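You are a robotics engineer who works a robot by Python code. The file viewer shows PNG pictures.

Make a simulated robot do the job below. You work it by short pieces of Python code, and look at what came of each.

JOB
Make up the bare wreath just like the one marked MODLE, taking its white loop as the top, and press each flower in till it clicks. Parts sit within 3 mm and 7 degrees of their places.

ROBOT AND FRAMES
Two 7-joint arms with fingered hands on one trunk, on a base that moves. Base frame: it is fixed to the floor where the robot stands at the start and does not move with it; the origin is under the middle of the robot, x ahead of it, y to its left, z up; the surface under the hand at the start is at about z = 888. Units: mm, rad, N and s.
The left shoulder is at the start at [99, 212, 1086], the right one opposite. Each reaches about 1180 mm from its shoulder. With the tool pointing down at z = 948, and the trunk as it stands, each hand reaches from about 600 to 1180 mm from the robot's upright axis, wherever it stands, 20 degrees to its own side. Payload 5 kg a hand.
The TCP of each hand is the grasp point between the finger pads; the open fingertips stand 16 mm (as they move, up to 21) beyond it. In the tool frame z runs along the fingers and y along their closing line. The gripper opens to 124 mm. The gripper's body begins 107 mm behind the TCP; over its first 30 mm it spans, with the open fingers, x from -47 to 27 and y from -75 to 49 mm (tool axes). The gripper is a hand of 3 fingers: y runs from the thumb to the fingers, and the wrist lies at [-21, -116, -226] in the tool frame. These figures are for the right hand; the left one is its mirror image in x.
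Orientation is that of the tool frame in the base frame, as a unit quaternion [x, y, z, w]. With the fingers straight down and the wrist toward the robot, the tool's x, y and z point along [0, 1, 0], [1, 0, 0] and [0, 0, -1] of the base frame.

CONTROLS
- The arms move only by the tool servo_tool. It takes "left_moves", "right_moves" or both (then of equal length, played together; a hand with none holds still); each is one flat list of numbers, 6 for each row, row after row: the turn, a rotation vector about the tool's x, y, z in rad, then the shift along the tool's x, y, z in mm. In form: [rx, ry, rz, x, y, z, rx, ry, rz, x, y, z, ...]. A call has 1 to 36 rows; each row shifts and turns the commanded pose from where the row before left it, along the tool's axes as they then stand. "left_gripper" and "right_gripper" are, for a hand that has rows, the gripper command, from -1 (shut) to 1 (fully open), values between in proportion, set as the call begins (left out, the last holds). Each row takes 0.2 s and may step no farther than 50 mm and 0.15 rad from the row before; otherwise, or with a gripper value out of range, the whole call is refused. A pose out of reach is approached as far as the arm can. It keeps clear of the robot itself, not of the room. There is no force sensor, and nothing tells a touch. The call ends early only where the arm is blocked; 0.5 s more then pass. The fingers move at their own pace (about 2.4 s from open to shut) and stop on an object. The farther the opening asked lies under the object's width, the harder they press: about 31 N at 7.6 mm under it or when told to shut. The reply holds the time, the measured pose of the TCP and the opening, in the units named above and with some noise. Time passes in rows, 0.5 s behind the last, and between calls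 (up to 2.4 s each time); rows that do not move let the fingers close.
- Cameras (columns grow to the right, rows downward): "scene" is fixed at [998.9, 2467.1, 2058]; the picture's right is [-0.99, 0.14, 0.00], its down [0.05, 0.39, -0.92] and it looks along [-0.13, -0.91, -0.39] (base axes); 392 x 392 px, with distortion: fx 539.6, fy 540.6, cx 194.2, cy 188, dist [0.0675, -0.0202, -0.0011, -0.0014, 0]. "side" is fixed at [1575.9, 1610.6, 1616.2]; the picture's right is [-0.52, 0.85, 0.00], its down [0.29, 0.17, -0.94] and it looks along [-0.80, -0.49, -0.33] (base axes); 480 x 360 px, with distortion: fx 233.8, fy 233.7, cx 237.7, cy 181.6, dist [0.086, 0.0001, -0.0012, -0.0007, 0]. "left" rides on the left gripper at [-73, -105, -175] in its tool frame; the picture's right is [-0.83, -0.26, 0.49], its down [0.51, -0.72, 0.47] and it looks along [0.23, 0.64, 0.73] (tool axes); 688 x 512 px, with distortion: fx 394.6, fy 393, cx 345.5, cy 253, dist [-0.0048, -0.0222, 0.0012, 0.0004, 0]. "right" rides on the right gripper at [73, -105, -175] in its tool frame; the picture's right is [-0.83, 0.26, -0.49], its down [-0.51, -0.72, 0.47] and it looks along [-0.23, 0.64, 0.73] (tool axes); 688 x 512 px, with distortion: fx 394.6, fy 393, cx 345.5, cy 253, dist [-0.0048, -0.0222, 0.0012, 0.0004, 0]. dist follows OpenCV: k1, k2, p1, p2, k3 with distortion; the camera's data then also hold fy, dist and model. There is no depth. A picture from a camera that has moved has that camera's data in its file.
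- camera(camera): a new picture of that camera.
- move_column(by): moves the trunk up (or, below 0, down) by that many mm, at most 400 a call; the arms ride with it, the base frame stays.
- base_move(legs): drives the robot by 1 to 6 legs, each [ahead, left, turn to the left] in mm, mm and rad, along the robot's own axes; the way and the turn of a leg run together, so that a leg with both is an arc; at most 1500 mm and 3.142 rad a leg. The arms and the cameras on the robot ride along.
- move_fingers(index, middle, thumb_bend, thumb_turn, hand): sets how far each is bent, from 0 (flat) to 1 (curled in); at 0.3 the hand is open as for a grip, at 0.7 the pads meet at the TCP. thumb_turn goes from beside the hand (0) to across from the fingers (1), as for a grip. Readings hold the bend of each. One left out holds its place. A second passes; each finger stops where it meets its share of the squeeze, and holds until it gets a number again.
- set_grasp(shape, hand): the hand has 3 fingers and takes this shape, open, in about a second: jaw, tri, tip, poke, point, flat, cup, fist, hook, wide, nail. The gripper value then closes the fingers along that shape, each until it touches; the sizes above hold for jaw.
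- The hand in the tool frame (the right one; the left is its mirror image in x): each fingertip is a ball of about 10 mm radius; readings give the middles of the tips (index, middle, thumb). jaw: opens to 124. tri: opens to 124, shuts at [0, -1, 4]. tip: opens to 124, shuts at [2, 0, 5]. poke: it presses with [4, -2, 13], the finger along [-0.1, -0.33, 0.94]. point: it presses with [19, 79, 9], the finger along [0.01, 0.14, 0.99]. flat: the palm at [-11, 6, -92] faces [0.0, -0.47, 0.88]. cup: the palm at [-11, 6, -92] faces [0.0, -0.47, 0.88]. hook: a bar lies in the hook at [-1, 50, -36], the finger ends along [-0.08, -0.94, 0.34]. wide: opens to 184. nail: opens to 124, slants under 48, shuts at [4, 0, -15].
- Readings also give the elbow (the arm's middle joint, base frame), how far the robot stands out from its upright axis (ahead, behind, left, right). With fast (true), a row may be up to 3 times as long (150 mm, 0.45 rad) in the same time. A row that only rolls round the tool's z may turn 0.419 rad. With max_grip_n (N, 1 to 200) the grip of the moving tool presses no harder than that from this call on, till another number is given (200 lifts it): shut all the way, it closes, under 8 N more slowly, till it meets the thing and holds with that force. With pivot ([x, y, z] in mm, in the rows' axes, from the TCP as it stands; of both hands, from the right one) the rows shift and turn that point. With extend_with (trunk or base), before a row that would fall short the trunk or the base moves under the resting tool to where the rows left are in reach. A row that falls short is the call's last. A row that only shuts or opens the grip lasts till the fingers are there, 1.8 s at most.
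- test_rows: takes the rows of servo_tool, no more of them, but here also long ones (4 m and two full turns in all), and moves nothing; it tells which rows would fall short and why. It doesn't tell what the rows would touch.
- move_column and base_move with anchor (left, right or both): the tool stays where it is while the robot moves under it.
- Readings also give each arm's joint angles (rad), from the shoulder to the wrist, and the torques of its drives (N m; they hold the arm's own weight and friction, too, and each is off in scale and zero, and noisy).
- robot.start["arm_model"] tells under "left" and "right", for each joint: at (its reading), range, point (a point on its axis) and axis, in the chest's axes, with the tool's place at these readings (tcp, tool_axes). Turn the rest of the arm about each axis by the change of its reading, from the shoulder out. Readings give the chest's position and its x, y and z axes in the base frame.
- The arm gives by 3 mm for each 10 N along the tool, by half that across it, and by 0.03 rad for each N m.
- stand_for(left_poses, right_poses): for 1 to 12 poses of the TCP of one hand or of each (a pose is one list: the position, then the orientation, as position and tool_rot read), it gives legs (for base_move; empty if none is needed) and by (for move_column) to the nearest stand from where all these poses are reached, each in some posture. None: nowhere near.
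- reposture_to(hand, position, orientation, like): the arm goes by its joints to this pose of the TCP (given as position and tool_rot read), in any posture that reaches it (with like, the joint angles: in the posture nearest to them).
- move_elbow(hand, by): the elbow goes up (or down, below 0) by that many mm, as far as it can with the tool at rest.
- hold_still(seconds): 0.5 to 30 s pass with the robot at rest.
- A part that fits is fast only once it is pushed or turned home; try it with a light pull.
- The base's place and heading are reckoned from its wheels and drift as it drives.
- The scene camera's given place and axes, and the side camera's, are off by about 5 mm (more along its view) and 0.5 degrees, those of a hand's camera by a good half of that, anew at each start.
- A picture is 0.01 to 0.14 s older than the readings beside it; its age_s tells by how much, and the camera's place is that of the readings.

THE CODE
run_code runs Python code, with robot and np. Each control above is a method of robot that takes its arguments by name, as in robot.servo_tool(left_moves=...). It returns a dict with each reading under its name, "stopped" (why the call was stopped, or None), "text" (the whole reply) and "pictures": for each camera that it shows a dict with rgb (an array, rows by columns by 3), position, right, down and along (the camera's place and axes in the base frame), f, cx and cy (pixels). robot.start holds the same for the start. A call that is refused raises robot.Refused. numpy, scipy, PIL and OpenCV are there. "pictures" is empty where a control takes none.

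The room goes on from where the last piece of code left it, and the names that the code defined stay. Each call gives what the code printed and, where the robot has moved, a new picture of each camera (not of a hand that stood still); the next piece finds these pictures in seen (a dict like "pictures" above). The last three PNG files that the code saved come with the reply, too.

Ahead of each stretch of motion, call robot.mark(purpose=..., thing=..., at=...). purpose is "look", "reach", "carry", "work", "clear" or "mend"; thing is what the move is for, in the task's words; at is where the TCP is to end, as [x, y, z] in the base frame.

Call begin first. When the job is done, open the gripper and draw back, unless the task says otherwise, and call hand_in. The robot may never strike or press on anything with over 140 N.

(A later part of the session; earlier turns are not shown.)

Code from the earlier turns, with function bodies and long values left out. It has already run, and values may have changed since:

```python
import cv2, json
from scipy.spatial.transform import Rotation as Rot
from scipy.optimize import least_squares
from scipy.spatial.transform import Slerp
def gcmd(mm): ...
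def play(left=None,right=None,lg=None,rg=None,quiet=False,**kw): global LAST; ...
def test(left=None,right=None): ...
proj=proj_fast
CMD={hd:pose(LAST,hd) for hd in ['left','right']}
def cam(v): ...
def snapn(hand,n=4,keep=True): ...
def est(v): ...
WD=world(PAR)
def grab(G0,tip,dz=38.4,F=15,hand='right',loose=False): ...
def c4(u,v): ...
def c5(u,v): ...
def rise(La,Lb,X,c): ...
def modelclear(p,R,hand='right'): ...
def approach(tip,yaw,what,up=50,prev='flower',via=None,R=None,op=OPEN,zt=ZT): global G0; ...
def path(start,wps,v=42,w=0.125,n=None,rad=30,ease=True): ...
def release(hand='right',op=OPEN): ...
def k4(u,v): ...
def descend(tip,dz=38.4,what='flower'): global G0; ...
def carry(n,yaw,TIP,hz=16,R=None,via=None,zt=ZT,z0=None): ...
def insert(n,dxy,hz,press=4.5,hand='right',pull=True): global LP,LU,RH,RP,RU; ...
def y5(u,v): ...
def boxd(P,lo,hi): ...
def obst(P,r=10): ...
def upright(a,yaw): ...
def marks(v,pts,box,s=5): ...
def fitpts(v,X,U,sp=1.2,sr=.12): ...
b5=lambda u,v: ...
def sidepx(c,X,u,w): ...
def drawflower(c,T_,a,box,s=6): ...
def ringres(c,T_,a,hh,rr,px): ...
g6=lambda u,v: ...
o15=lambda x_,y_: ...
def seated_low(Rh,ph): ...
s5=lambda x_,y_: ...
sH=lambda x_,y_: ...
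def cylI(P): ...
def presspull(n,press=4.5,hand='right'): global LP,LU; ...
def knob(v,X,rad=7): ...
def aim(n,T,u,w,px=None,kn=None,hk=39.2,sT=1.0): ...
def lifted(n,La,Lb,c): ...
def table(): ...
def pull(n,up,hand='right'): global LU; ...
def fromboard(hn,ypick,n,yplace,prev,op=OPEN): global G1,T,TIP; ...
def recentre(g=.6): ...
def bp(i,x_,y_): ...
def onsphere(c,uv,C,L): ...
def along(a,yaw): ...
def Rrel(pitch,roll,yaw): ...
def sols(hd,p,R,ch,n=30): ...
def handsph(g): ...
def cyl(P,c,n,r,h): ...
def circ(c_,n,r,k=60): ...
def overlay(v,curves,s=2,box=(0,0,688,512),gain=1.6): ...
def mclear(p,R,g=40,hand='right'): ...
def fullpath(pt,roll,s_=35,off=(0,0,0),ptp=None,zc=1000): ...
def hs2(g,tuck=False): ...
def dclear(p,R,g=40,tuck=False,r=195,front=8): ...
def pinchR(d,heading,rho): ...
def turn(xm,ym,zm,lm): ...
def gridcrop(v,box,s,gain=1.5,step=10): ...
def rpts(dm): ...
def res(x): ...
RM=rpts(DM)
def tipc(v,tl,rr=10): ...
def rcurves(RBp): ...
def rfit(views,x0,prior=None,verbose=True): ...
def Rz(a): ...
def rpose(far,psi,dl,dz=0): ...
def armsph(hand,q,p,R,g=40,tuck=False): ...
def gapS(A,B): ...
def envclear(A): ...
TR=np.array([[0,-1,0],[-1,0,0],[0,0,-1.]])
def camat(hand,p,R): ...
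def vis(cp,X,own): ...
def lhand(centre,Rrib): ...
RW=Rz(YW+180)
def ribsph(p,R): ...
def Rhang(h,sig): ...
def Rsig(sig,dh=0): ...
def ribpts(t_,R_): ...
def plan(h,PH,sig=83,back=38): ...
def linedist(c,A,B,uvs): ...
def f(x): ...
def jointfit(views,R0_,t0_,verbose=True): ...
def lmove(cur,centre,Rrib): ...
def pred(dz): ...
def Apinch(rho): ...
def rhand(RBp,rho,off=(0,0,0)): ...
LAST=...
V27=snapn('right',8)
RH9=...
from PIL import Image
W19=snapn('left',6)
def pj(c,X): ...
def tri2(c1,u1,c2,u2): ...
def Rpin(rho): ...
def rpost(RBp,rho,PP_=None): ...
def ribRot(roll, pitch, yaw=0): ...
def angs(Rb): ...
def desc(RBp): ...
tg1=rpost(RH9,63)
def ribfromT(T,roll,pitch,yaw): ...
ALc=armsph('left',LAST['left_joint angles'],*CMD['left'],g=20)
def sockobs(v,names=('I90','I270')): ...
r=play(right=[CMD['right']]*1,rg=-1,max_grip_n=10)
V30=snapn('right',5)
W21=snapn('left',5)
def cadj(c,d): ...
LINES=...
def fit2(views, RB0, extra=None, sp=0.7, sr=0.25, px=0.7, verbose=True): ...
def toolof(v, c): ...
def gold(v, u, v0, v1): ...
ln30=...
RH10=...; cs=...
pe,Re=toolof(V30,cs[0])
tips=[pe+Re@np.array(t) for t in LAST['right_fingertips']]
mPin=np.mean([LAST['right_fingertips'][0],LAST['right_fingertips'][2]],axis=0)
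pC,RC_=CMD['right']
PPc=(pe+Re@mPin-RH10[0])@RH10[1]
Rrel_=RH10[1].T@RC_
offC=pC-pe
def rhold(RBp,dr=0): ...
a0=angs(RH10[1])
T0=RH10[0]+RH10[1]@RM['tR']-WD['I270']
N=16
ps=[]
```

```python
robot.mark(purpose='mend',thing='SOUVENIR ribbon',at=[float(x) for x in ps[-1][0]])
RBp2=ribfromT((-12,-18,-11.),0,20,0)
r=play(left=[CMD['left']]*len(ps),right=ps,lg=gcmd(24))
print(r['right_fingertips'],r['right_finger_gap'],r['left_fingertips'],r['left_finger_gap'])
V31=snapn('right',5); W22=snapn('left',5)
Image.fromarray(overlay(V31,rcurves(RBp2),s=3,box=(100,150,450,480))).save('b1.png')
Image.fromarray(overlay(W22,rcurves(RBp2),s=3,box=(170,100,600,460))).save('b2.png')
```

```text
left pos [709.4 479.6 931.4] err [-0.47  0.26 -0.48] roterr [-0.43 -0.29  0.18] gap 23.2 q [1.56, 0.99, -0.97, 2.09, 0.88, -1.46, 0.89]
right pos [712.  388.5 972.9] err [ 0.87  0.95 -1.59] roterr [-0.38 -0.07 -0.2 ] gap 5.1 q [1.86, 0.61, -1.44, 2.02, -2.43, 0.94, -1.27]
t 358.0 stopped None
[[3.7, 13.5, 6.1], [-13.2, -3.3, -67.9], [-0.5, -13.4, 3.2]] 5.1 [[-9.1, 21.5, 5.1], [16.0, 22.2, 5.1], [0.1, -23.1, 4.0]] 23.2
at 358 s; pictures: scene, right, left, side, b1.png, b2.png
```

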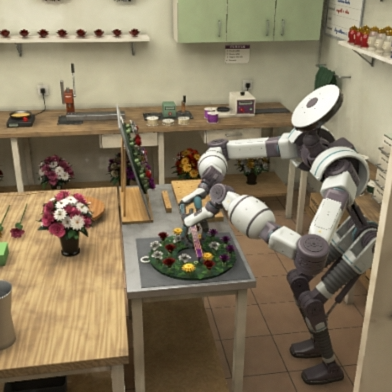

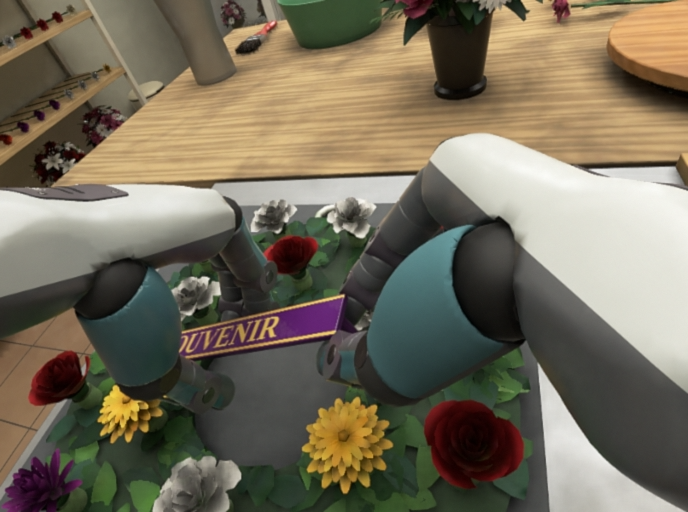

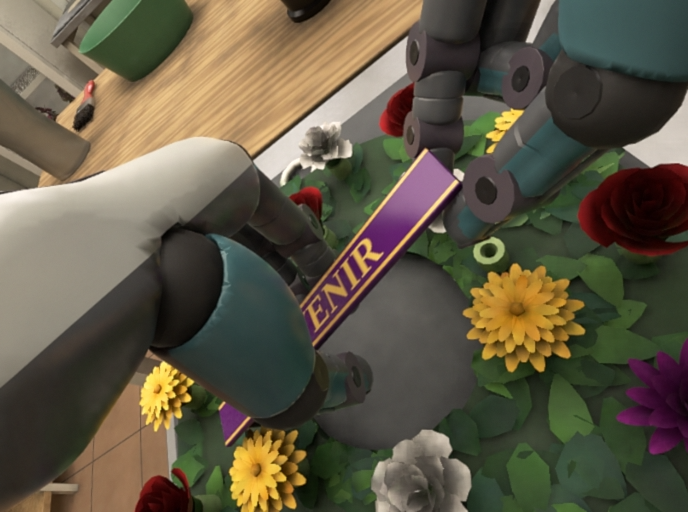

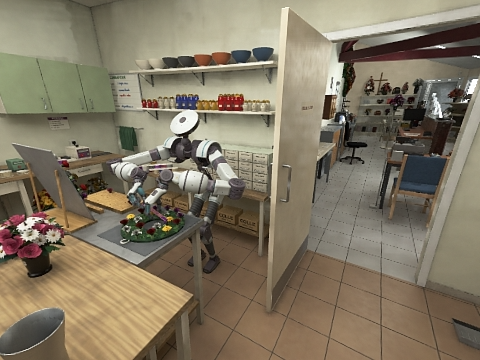

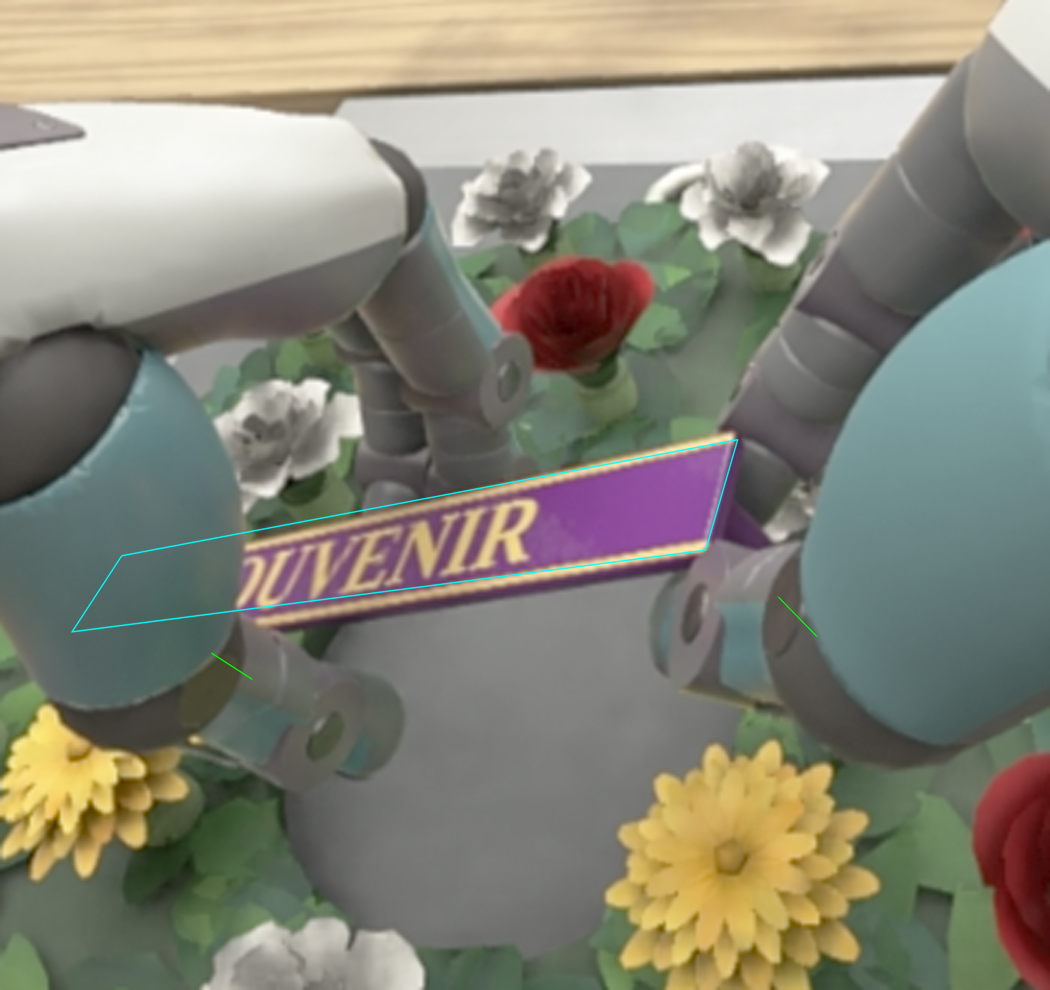

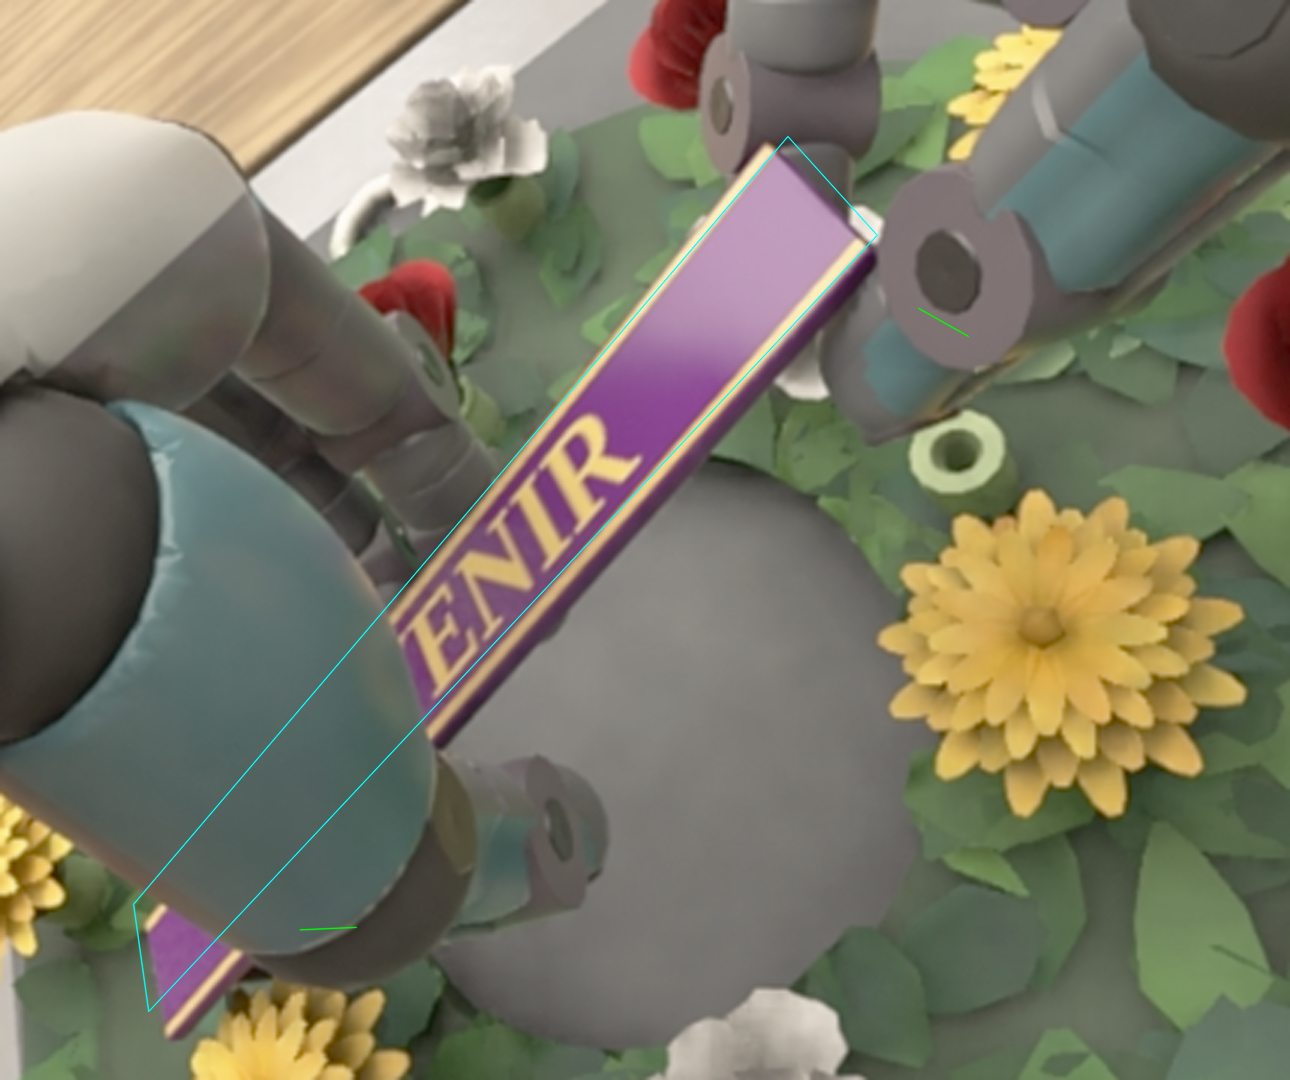

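```python
def goldline(v,name,RBp,ys,c=None,search=7,off=(0,0)):
    # find golden stripe across its predicted direction
    c=c or cam(v); t,Rb=RBp; x_=LINES[name][0][0]; out=[]
    im=v['rgb'].astype(np.float32); g=im[...,1]-0.55*im[...,2]
    for y_ in ys:
        a=pj(c,t+Rb@np.array([x_,y_,0]))+off; b=pj(c,t+Rb@np.array([x_,y_+2,0]))+off; d=(b-a)/np.linalg.norm(b-a); n_=np.array([-d[1],d[0]])
        ss=np.arange(-search,search+.01,.25)
        prof=np.mean([cv2.remap(g,(a[0]+ss*n_[0]+k*d[0]).astype(np.float32)[None],(a[1]+ss*n_[1]+k*d[1]).astype(np.float32)[None],cv2.INTER_CUBIC)[0] for k in (-2,-1,0,1,2)],axis=0)
        j=np.argmax(prof); lo=max(j-8,0); hi=min(j+9,len(ss)); w_=np.clip(prof[lo:hi]-0.6*prof[j],0,None)
        out.append((name,a+n_*(ss[lo:hi]*w_).sum()/w_.sum()))
    return out
pk31={'nL':(100+733/3,150+436/3),'fL':(100+706/3,150+546/3)}
pk22={'nL':(170+770/3,100+147/3),'fL':(170+866/3,100+243/3),'nR':(170+148/3,100+926/3),'fR':(170+168/3,100+1029/3)}
so=sockobs(W22); print(so)
RH11,cs=fit2([(cam(V31),pk31,[],[]),(cam(W22),pk22,[],[(WD['I90'],so['I90'][0])])],RBp2,verbose=False)
l31=goldline(V31,'gn',RH11,(-40,0,40,70,92),cs[0],3)+goldline(V31,'gf',RH11,(-30,0,40,70,90),cs[0],3)
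l22=goldline(W22,'gn',RH11,(20,45,70,94),cs[1],3)+goldline(W22,'gf',RH11,(-92,20,45,70,94),cs[1],3)
RH11,cs=fit2([(cam(V31),pk31,l31,[]),(cam(W22),pk22,l22,[(WD['I90'],so['I90'][0])])],RH11)
def inhand(v,c,RBp):
    pe,Re=toolof(v,c); print('tool-CMD',pe-CMD[v['hand']][0], np.degrees(Rot.from_matrix(Re@CMD[v['hand']][1].T).as_rotvec()))
    tips=[pe+Re@np.array(t) for t in LAST[v['hand']+'_fingertips']]
    print(v['hand'],'tips in ribbon',[(t-RBp[0])@RBp[1] for t in tips]); print('tool axes in ribbon',(RBp[1].T@Re).ravel())
    return pe,Re
pe,Re=inhand(V31,cs[0],RH11); pl_,Rl_=inhand(W22,cs[1],RH11)
Image.fromarray(gridcrop(W22,(400,20,640,280),4)).save('b1.png')
```

```text
{'I90': (array([488.32, 250.25]), 0.92, array([489.41, 250.11])), 'I270': (None, 0.0, array([254.13, 401.97]))}
[(0, 'nL', array([ 0. , -0.2])), (0, 'fL', array([-0.1, -0.4])), (0, 'gn', np.float64(0.3)), (0, 'gn', np.float64(0.2)), (0, 'gn', np.float64(0.1)), (0, 'gn', np.float64(-0.1)), (0, 'gn', np.float64(-0.2)), (0, 'gf', np.float64(-1.0)), (0, 'gf', np.float64(0.3)), (0, 'gf', np.float64(0.0)), (0, 'gf', np.float64(-0.0)), (0, 'gf', np.float64(-0.2)), (1, 'nL', array([ 0. , -0.4])), (1, 'fL', array([-1.4, -0.7])), (1, 'nR', array([-0.3, -0.8])), (1, 'fR', array([-0.3,  0.2])), (1, 'gn', np.float64(-0.1)), (1, 'gn', np.float64(-0.2)), (1, 'gn', np.float64(-0.3)), (1, 'gn', np.float64(-0.2)), (1, 'gf', np.float64(-0.1)), (1, 'gf', np.float64(-0.4)), (1, 'gf', np.float64(-0.4)), (1, 'gf', np.float64(-0.5)), (1, 'gf', np.float64(-0.5)), (1, 'w', array([ 0., -0.]))]
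centre-SEAT [-12.79   4.55  28.63] {'yaw': np.float64(1.6), 'pitch': np.float64(20.8), 'roll': np.float64(-0.8)}  Stip-I270 [-13.71 -18.31 -15.75]  Rtip-I90 [-9.03 -6.22 49.53]
cam corr [[ 0.   -0.05  0.06 -0.06 -0.    0.09]
 [-0.05 -0.14 -0.08 -0.02  0.03 -0.15]]
tR sd [0.96 0.56 0.84]
tL sd [1.46 0.32 1.37]
tool-CMD [ 0.82  0.45 -1.1 ] [-0.41  0.01 -0.06]
right tips in ribbon [array([-11.59,  90.24, -14.74]), array([  8.37, 163.16,   3.37]), array([ 15.59,  93.27, -16.19])]
tool axes in ribbon [-0.06 -1.   -0.03 -0.44  0.05 -0.9   0.9  -0.04 -0.44]
tool-CMD [-0.81 -0.04 -0.76] [-0.44 -0.24  0.  ]
left tips in ribbon [array([-18.91,   4.53, -31.85]), array([-22.35, -18.58, -22.65]), array([ 24.32,  -7.31, -23.7 ])]
tool axes in ribbon [-0.11 -0.99  0.05 -0.92  0.08 -0.38  0.37 -0.08 -0.93]
at 358 s; pictures: b1.png
```

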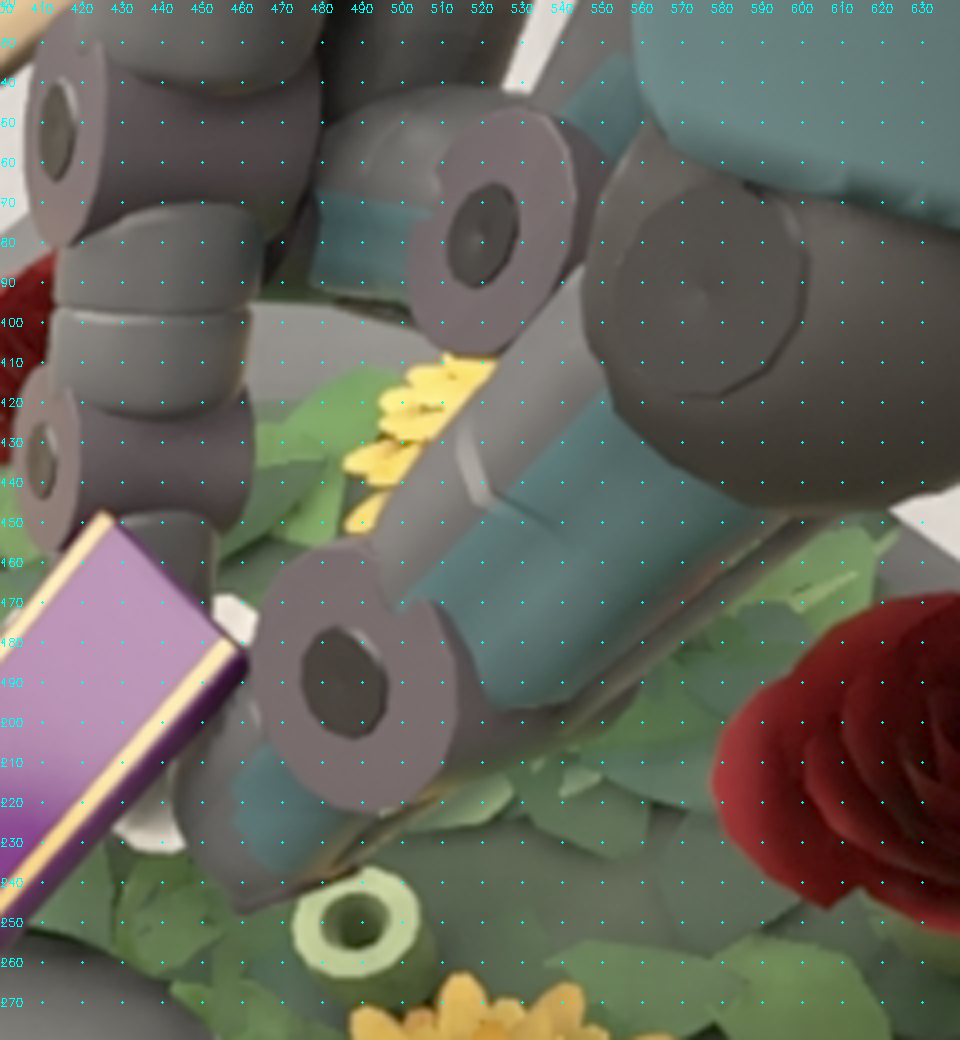

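```python
mPin=np.mean([LAST['right_fingertips'][0],LAST['right_fingertips'][2]],axis=0)
pC,RC_=CMD['right']; Rrel_=RH11[1].T@RC_
PPc=np.array([0.5,91.3,-16.5]); offC=pC-(RH11[0]+RH11[1]@PPc-RC_@mPin); print('offC',offC)
RBp3=ribfromT((-13,-5,14),0,0,1.6); desc(RBp3)
tgR=rhold(RBp3,-7)
def lcradle(RBp,yr=8,zt=-8.3,yt=-1.2):
    t,Rb=RBp; Rl=RW@TR
    return t+Rb@np.array([0,yr,-3.3])-Rl@np.array([0,yt,zt]),Rl
tgL=lcradle(RBp3,yr=3); print(tgR[0],tgL[0])
N=14; pr_=[]; pl2=[]
slR=Slerp([0,1],Rot.from_matrix([RC_,tgR[1]])); slL=Slerp([0,1],Rot.from_matrix([CMD['left'][1],tgL[1]]))
sm=lambda u:(lambda w:w*w*(3-2*w))(np.clip(u,0,1))
for i in range(1,N+1):
    u=sm((i-1)/(N-1)); ul=sm(i/6)
    pr_.append((pC+(tgR[0]-pC)*u,slR(u).as_matrix())); pl2.append((CMD['left'][0]+(tgL[0]-CMD['left'][0])*ul,slL(ul).as_matrix()))
g=[gapS(armsph('right',LAST['right_joint angles'],*a,g=11,tuck=True)[:104],armsph('left',LAST['left_joint angles'],*b,g=10)) for a,b in zip(pr_,pl2)]
print(np.round(g)); print(test(left=pl2,right=pr_))
```

```text
offC [-2.34 -0.56  2.25]
centre-SEAT [-10.43  -4.93  28.84] {'yaw': np.float64(1.6), 'pitch': np.float64(0.0), 'roll': np.float64(-0.0)}  Stip-I270 [-13.  -5.  14.]  Rtip-I90 [-7.86 -4.87 14.  ]
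[713.25 377.56 940.13] [713.46 471.15 941.62]
[32. 30. 28. 27. 27. 30. 35. 40. 45. 51. 53. 54. 55. 55.]
every row is in reach
left fingertips at the last pose, as now bent (base frame): [[734.0, 463.0, 936.0], [735.0, 488.0, 936.0], [690.0, 471.0, 937.0]]
right fingertips at the last pose, as now bent (base frame): [[729.0, 384.0, 938.0], [712.0, 314.0, 965.0], [701.0, 382.0, 937.0]]
at 358 s; pictures: scene, side
```

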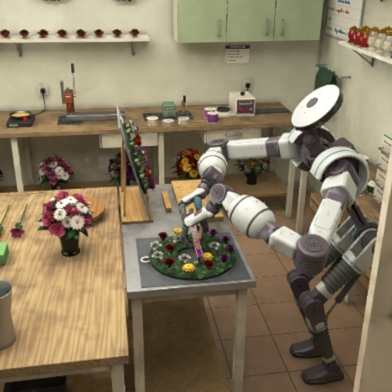

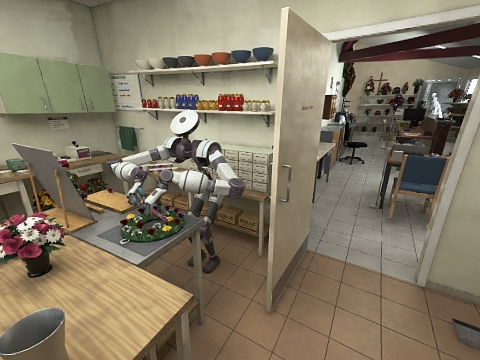

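```python
robot.mark(purpose='carry',thing='SOUVENIR ribbon',at=[float(x) for x in tgR[0]])
r=play(left=pl2,right=pr_,lg=gcmd(10))
print(r['right_fingertips'],r['right_finger_gap'],r['left_fingertips'],r['left_finger_gap'])
V32=snapn('right',6); W23=snapn('left',6)
Image.fromarray(overlay(V32,rcurves(RBp3),s=3,box=(80,150,450,480))).save('b1.png')
Image.fromarray(overlay(W23,rcurves(RBp3),s=3,box=(150,120,580,480))).save('b2.png')
```

```text
left pos [713.5 471.5 940.8] err [ 0.04  0.35 -0.82] roterr [-0.32 -0.33  0.04] gap 8.4 q [1.55, 0.97, -0.96, 2.11, 0.83, -1.48, 0.99]
right pos [714.6 377.9 939. ] err [ 1.35  0.34 -1.13] roterr [-0.14 -0.27  0.21] gap 6.3 q [1.67, 0.68, -1.38, 2.0, -2.57, 0.68, -1.17]
t 361.3 stopped None
[[2.9, 12.4, 5.2], [-13.2, -2.7, -69.2], [-0.6, -15.7, 4.3]] 6.3 [[-7.7, 15.3, 6.2], [15.8, 14.9, 4.7], [-0.1, -16.4, 4.0]] 8.4
at 361 s; pictures: scene, right, left, side, b1.png, b2.png
```

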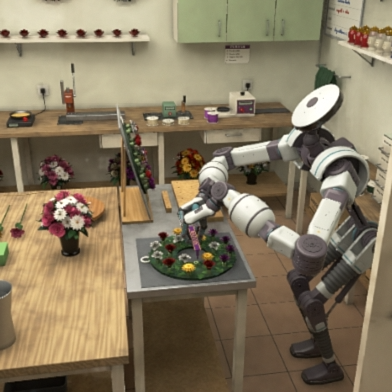

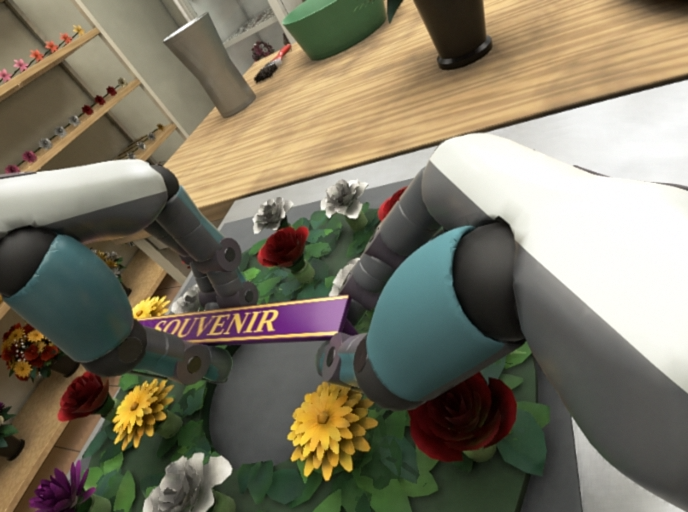

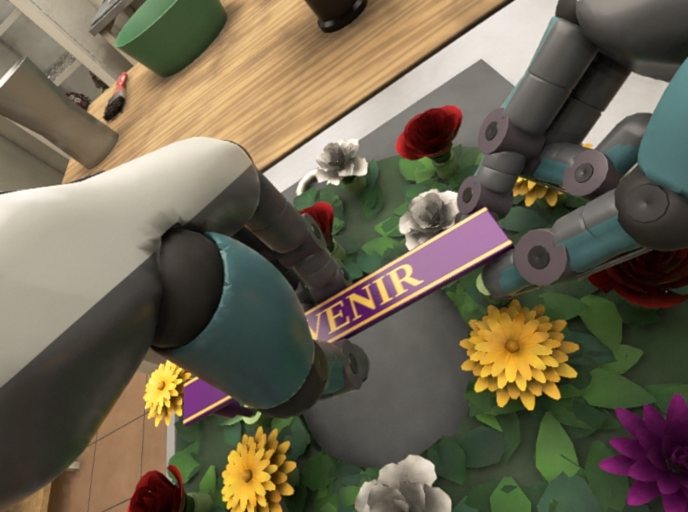

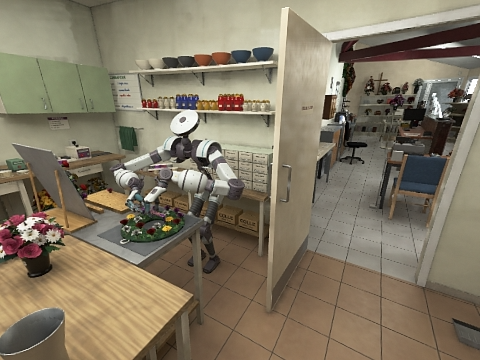

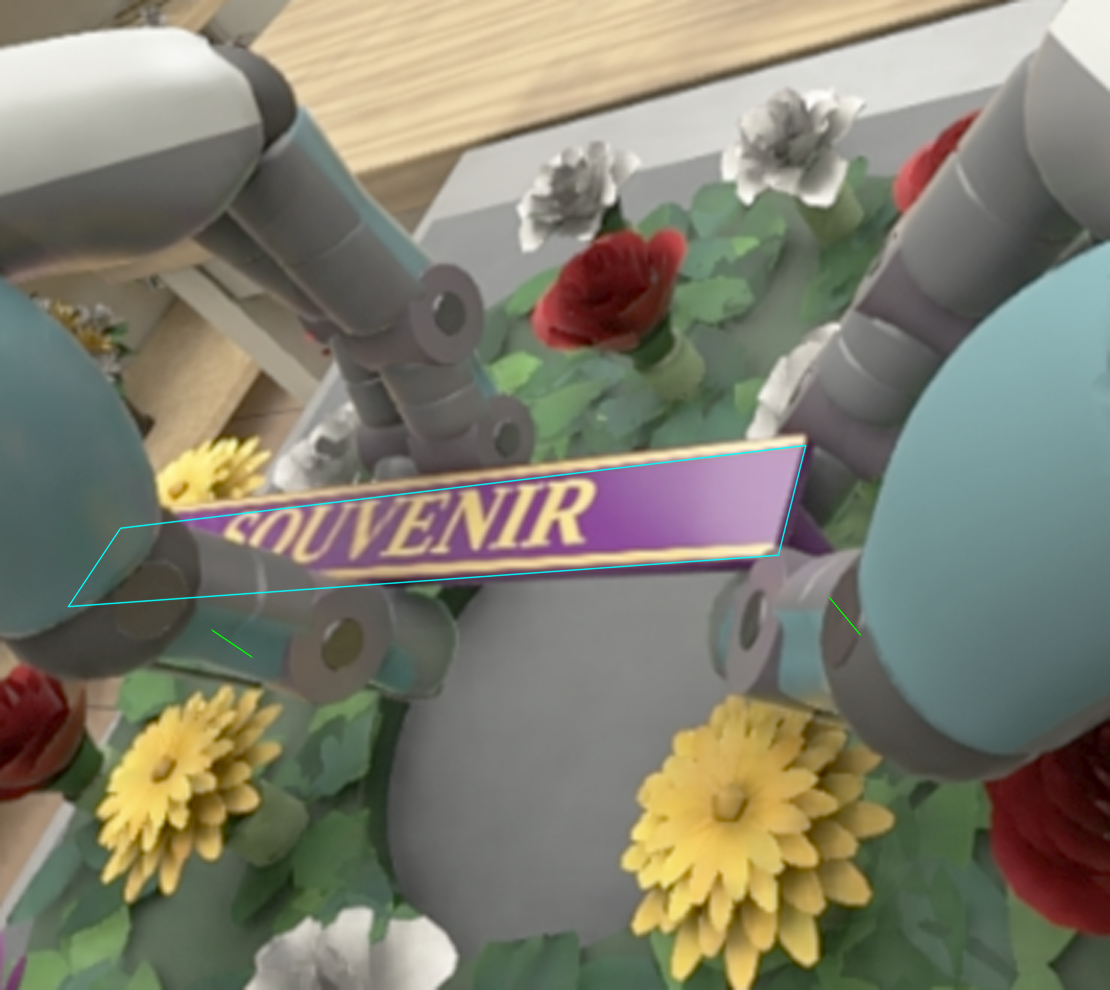

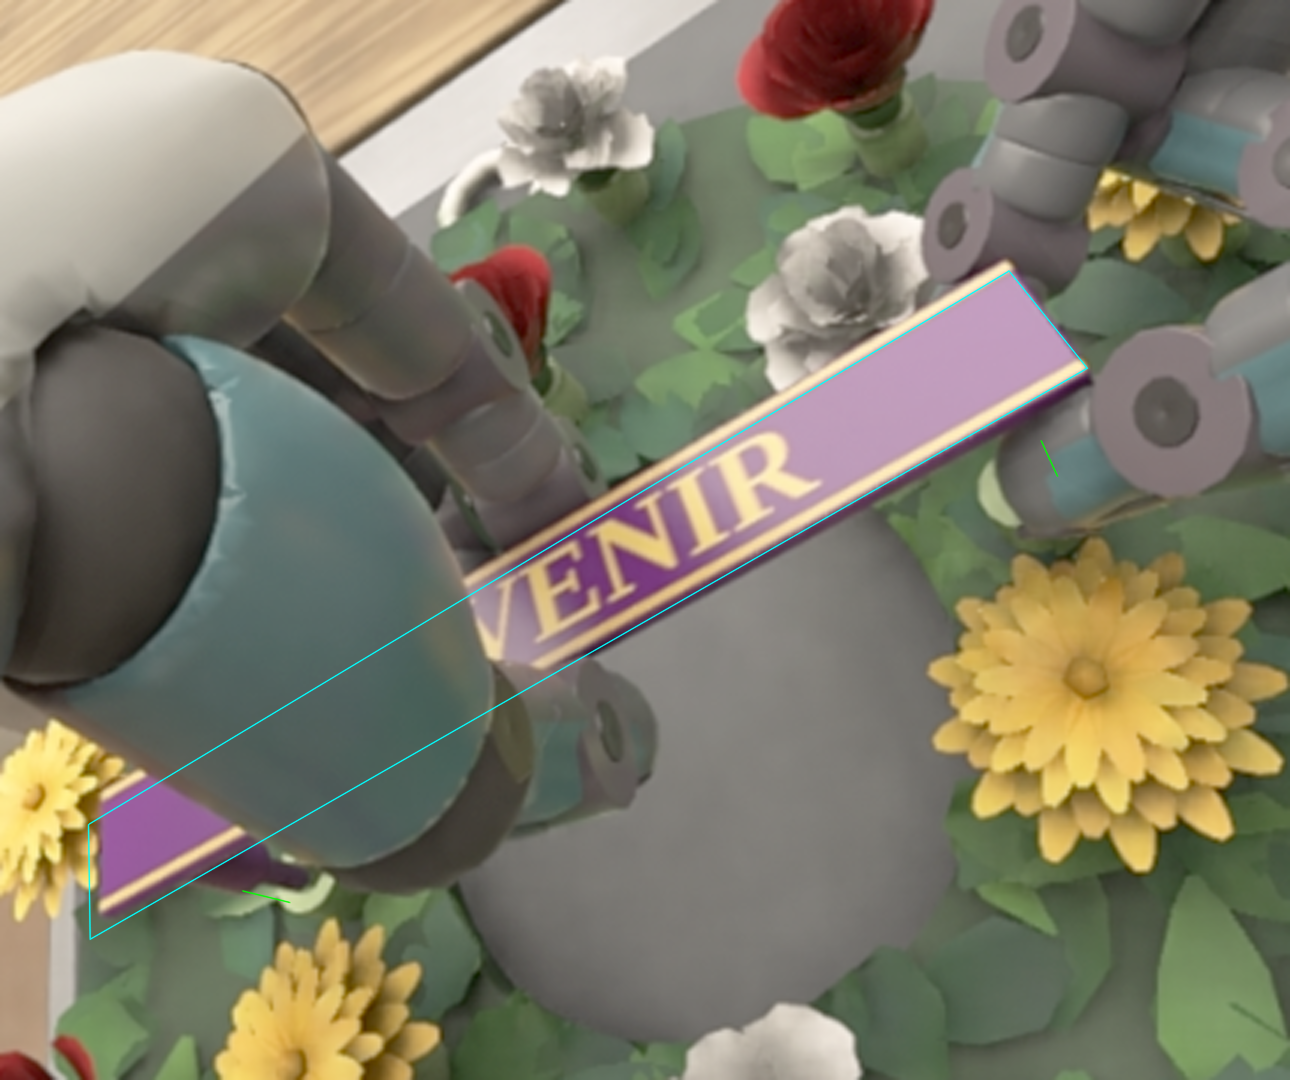

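```python
Image.fromarray(gridcrop(W23,(170,375,290,440),10,gain=1.8)).save('b1.png')
Image.fromarray(gridcrop(W23,(450,190,540,310),8,gain=1.3)).save('b2.png')
Image.fromarray(gridcrop(V32,(310,280,390,360),10,gain=1.3)).save('b3.png')
print(sockobs(W23))
```

```text
{'I90': (array([489.74, 281.62]), 0.53, array([492.48, 282.01])), 'I270': (array([251.09, 411.28]), 0.55, array([252.36, 407.94]))}
at 361 s; pictures: b1.png, b2.png, b3.png
```

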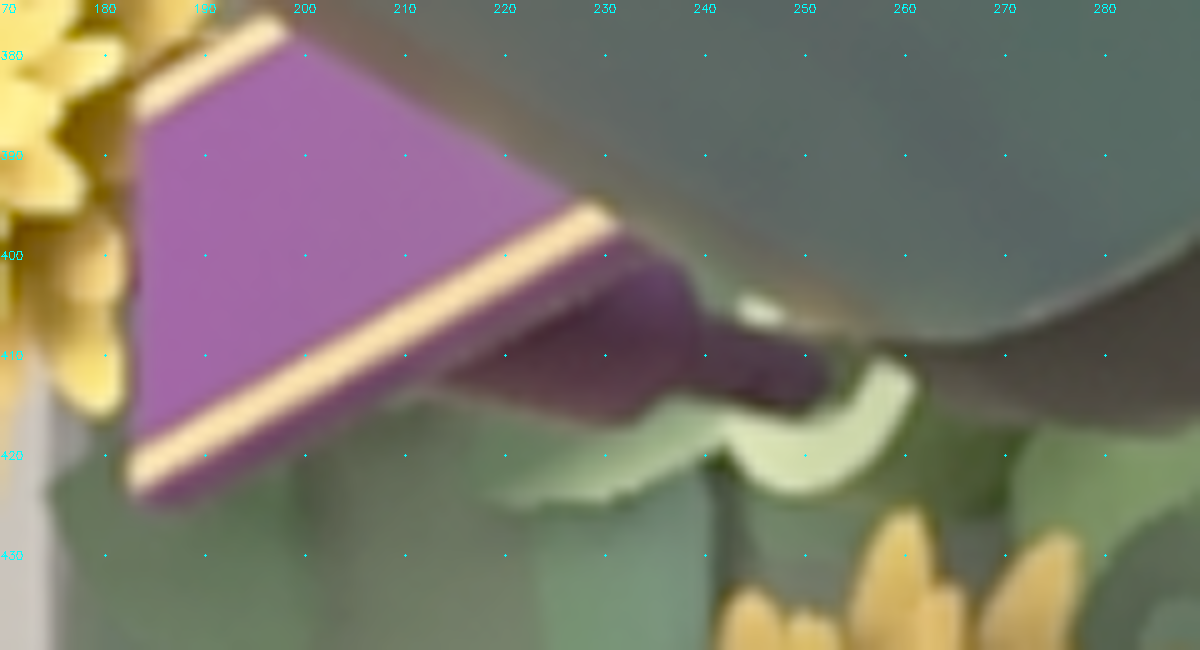

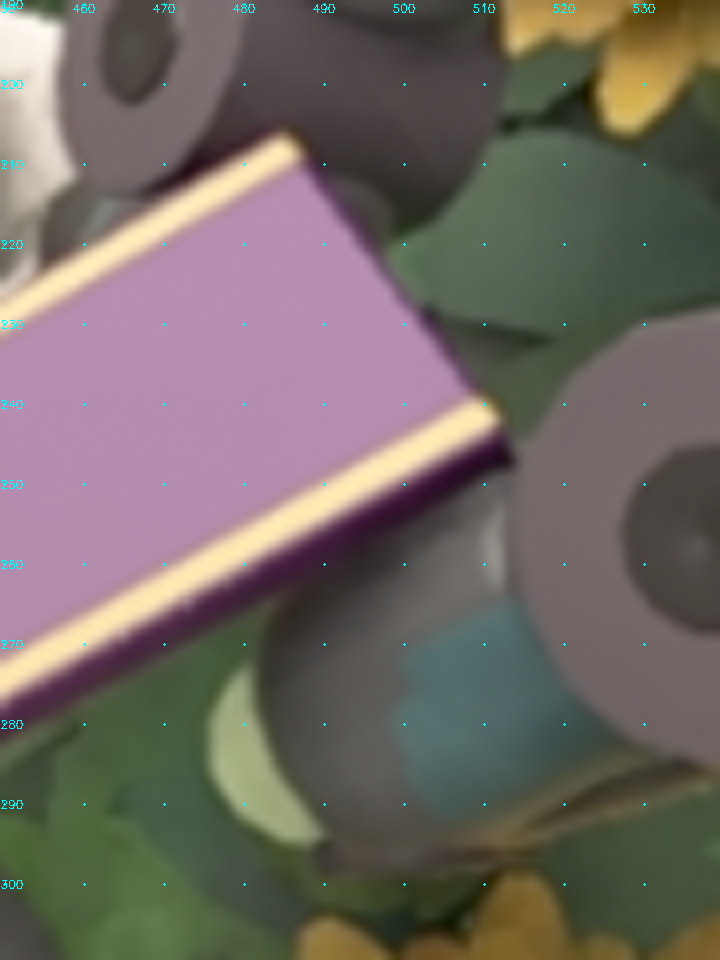

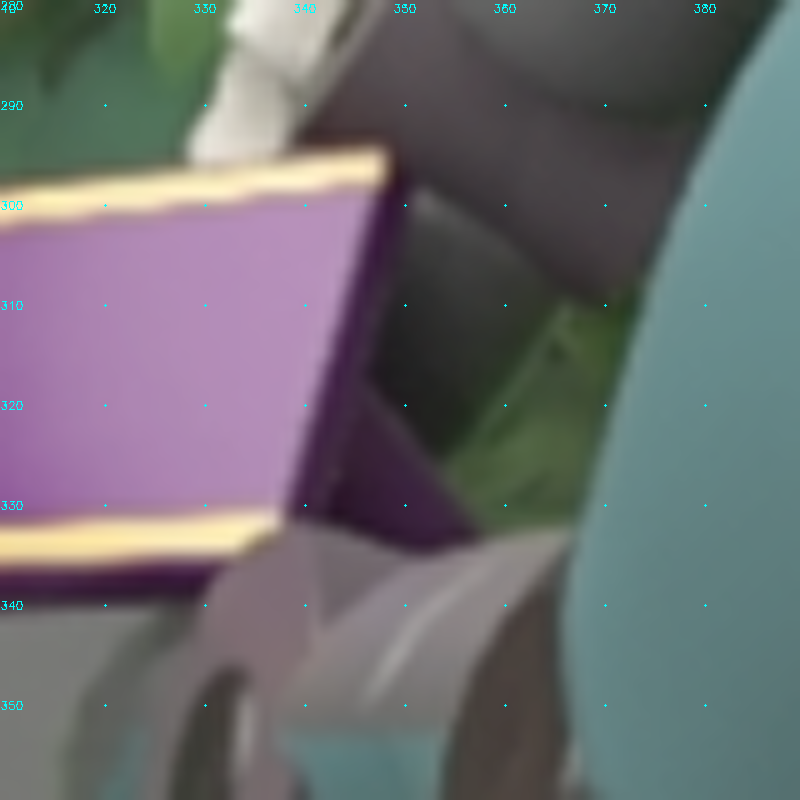

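```python
cs11=cs
def budsheet(items,name):
    ims=[]
    for v,uv in items:
        u0,v0=int(uv[0])-15,int(uv[1])-15
        ims.append(gridcrop(v,(u0,v0,u0+30,v0+30),10,gain=1.1,step=5))
    rows=[np.hstack(ims[i:i+4]+[np.zeros_like(ims[0])]*(4-len(ims[i:i+4]))) for i in range(0,len(ims),4)]
    Image.fromarray(np.vstack(rows)).save(name)
budsheet([(W22,(517,309)),(V31,(343.7,436)),(V27,(329.7,338.8)),(W23,(512,346)),(V32,(323,418)),(W22,(258,470)),(V31,(125.5,400)),(W23,(248,475)),(V32,(135,406)),(W23,(161,386)),(V32,(139,313)),(W22,(158,388))],'b1.png')
pk32={'nL':(348.2,296.0),'fL':(337.8,332.3)}
pk23={'nR':(183.2,385.3),'fR':(182.8,422.0),'tR':(248.3,411.8),'pR':(232.5,408.5),'nL':(486.0,207.7),'fL':(511.3,240.8),'bfL':(514.3,247.3)}
so=sockobs(W23); w23=[(WD['I90'],so['I90'][0]),(WD['I270'],so['I270'][0])]
RH12,cs=fit2([(cam(V32),pk32,[],[]),(cam(W23),pk23,[],w23)],RBp3,verbose=False)
l32=goldline(V32,'gn',RH12,(-40,0,40,70,92),cs[0],3)+goldline(V32,'gf',RH12,(20,40,70,90),cs[0],3)
l23=goldline(W23,'gn',RH12,(-95,20,45,70,94),cs[1],3)+goldline(W23,'gf',RH12,(-95,-75,25,45,70,94),cs[1],3)
RH12,cs=fit2([(cam(V32),pk32,l32,[]),(cam(W23),pk23,l23,w23)],RH12)
pe,Re=inhand(V32,cs[0],RH12); pl_,Rl_=inhand(W23,cs[1],RH12)
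```

```text
[(0, 'nL', array([0.4, 0.2])), (0, 'fL', array([-0.1,  0.5])), (0, 'gn', np.float64(0.2)), (0, 'gn', np.float64(0.5)), (0, 'gn', np.float64(0.2)), (0, 'gn', np.float64(0.1)), (0, 'gn', np.float64(-0.2)), (0, 'gf', np.float64(0.3)), (0, 'gf', np.float64(0.1)), (0, 'gf', np.float64(-0.1)), (0, 'gf', np.float64(-0.3)), (1, 'nR', array([-0.3, -0.2])), (1, 'fR', array([-0.4,  0.3])), (1, 'tR', array([0.5, 0.5])), (1, 'pR', array([ 0.5, -0.4])), (1, 'nL', array([ 0.9, -0.4])), (1, 'fL', array([ 0.3, -0.5])), (1, 'bfL', array([-1.8,  0.1])), (1, 'gn', np.float64(0.1)), (1, 'gn', np.float64(0.1)), (1, 'gn', np.float64(0.1)), (1, 'gn', np.float64(0.1)), (1, 'gn', np.float64(0.1)), (1, 'gf', np.float64(-0.2)), (1, 'gf', np.float64(-0.2)), (1, 'gf', np.float64(-0.2)), (1, 'gf', np.float64(-0.2)), (1, 'gf', np.float64(-0.2)), (1, 'gf', np.float64(-0.2)), (1, 'w', array([0.3, 0.5])), (1, 'w', array([-0.1, -0.5]))]
centre-SEAT [-6.89 -6.53 28.37] {'yaw': np.float64(-0.8), 'pitch': np.float64(1.1), 'roll': np.float64(0.9)}  Stip-I270 [-6.29 -7.41 11.84]  Rtip-I90 [-8.94 -7.42 15.26]
cam corr [[-0.4  -0.32 -0.37  0.04  0.19 -0.3 ]
 [ 0.05 -0.07 -0.16  0.03  0.11 -0.64]]
tR sd [0.45 0.3  0.49]
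tL sd [0.91 0.29 1.1 ]
tool-CMD [ 1.31 -1.06 -1.  ] [-0.19 -0.07 -0.06]
right tips in ribbon [array([-11.43,  89.99, -15.9 ]), array([  4.27, 161.46,   9.94]), array([ 16.73,  92.21, -17.96])]
tool axes in ribbon [-0.02 -1.   -0.   -0.53  0.01 -0.85  0.85 -0.02 -0.53]
tool-CMD [ 0.44 -0.64 -0.68] [-0.22 -0.23 -0.65]
left tips in ribbon [array([-13.85,   9.35, -17.89]), array([-13.35, -14.12, -16.05]), array([ 17.91,   1.88, -16.19])]
tool axes in ribbon [ 0.   -1.   -0.02 -1.   -0.   -0.01  0.01  0.02 -1.  ]
at 361 s; pictures: b1.png
```

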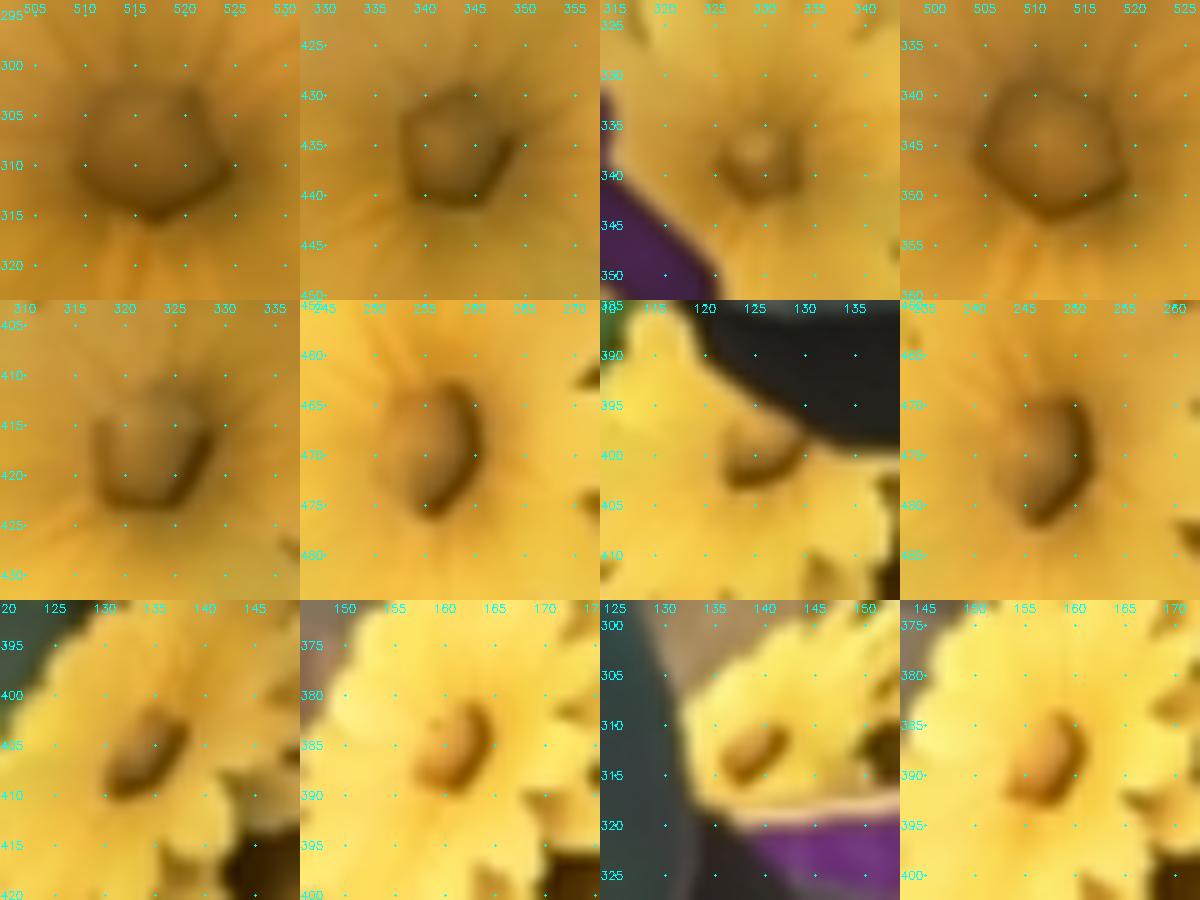

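```python
BUD={'W22':(W22,{'I120':(516.6,308.6),'I240':(256.2,469.5),'O285':(157.0,388.5)},{'I90':(488.32,250.25)}),
     'V31':(V31,{'I120':(342.7,435.3),'I240':(125.8,399.3)},{}),
     'V27':(V27,{'I120':(329.6,338.0)},{'I90':(324.12,278.81)}),
     'W23':(W23,{'I120':(511.8,345.6),'I240':(247.0,475.7),'O285':(160.8,385.6)},{}),
     'V32':(V32,{'I120':(322.5,417.3),'I240':(134.0,406.0),'O285':(138.9,313.0)},{})}
bn=['I120','I240','O285']; C0={k_:cam(v[0]) for k_,v in BUD.items()}
def fb(x,lab=None):
    B={n_:WD[n_]+np.array([0,0,x[0]])+x[1+3*i:4+3*i] for i,n_ in enumerate(bn)}; o=list(x[1:10]/0.4)
    for i,(k_,(v,b_,s_)) in enumerate(BUD.items()):
        d=x[10+6*i:16+6*i]; c=cadj(C0[k_],d); o+=list(d[:3]/0.8)+list(d[3:]/0.3)
        for n_,uv in b_.items():
            e=pj(c,B[n_])-uv; o+=list(e/0.4)
            if lab is not None: lab.append((k_,n_,e.round(1)))
        for n_,uv in s_.items():
            e=pj(c,WD[n_])-uv; o+=list(e/0.3)
            if lab is not None: lab.append((k_,n_,e.round(1)))
        if lab is not None: lab.append((k_,'sock',pj(c,WD['I90']).round(1),pj(c,WD['I270']).round(1),d.round(2)))
    return np.array(o)
s=least_squares(fb,np.r_[27,np.zeros(9+30)]); lab=[]; fb(s.x,lab)
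for l_ in lab: print(l_)
print(s.x[:10])
BW={n_:WD[n_]+np.array([0,0,s.x[0]])+s.x[1+3*i:4+3*i] for i,n_ in enumerate(bn)}
def shift(a,b,box):
    A=cv2.cvtColor(a['rgb'],cv2.COLOR_RGB2GRAY).astype(np.float32)[box[1]:box[3],box[0]:box[2]]; B=cv2.cvtColor(b['rgb'],cv2.COLOR_RGB2GRAY).astype(np.float32)[box[1]:box[3],box[0]:box[2]]
    return np.round(cv2.phaseCorrelate(A,B,cv2.createHanningWindow(A.shape[::-1],cv2.CV_32F))[0],2)
for box in [(80,10,200,90),(480,380,600,500),(290,110,360,180),(240,445,400,510)]: print(box,shift(W19,W22,box))
```

```text
('W22', 'I120', array([ 0.1, -0.1]))
('W22', 'I240', array([-0.3, -0.1]))
('W22', 'O285', array([0.2, 0. ]))
('W22', 'I90', array([-0. ,  0.1]))
('W22', 'sock', array([488.3, 250.4]), array([253.9, 403.7]), array([ 0.32, -0.09,  0.13,  0.06,  0.1 , -0.36]))
('V31', 'I120', array([-0.2,  0.1]))
('V31', 'I240', array([ 0.1, -0.1]))
('V31', 'sock', array([377.8, 381.2]), array([166.2, 355.3]), array([-0.02,  0.35, -0.28,  0.06,  0.06, -0.36]))
('V27', 'I120', array([-0.1, -0.1]))
('V27', 'I90', array([0.1, 0.1]))
('V27', 'sock', array([324.2, 278.9]), array([116.4, 352.6]), array([ 0.06,  0.08, -0.08,  0.03,  0.01, -0.07]))
('W23', 'I120', array([-0. ,  0.1]))
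('W23', 'I240', array([0., 0.]))
('W23', 'O285', array([ 0.1, -0.1]))
('W23', 'sock', array([491.2, 282.3]), array([251.4, 409.7]), array([ 0.07,  0.09, -0.25, -0.03,  0.03, -0.35]))
('V32', 'I120', array([-0.2,  0.1]))
('V32', 'I240', array([0.1, 0.1]))
('V32', 'O285', array([ 0.1, -0.2]))
('V32', 'sock', array([370.9, 359.5]), array([178.7, 362.7]), array([-0.55,  0.55, -0.13,  0.04,  0.22, -0.36]))
[23.62  0.48 -0.41 -0.1  -0.47 -0.04 -0.08 -0.35  0.33  0.17]
(80, 10, 200, 90) [-0.05  0.21]
(480, 380, 600, 500) [-0.79  0.07]
(290, 110, 360, 180) [-0.29  0.4 ]
(240, 445, 400, 510) [-0.35  0.01]
at 361 s; pictures: none, as the robot has not moved
```

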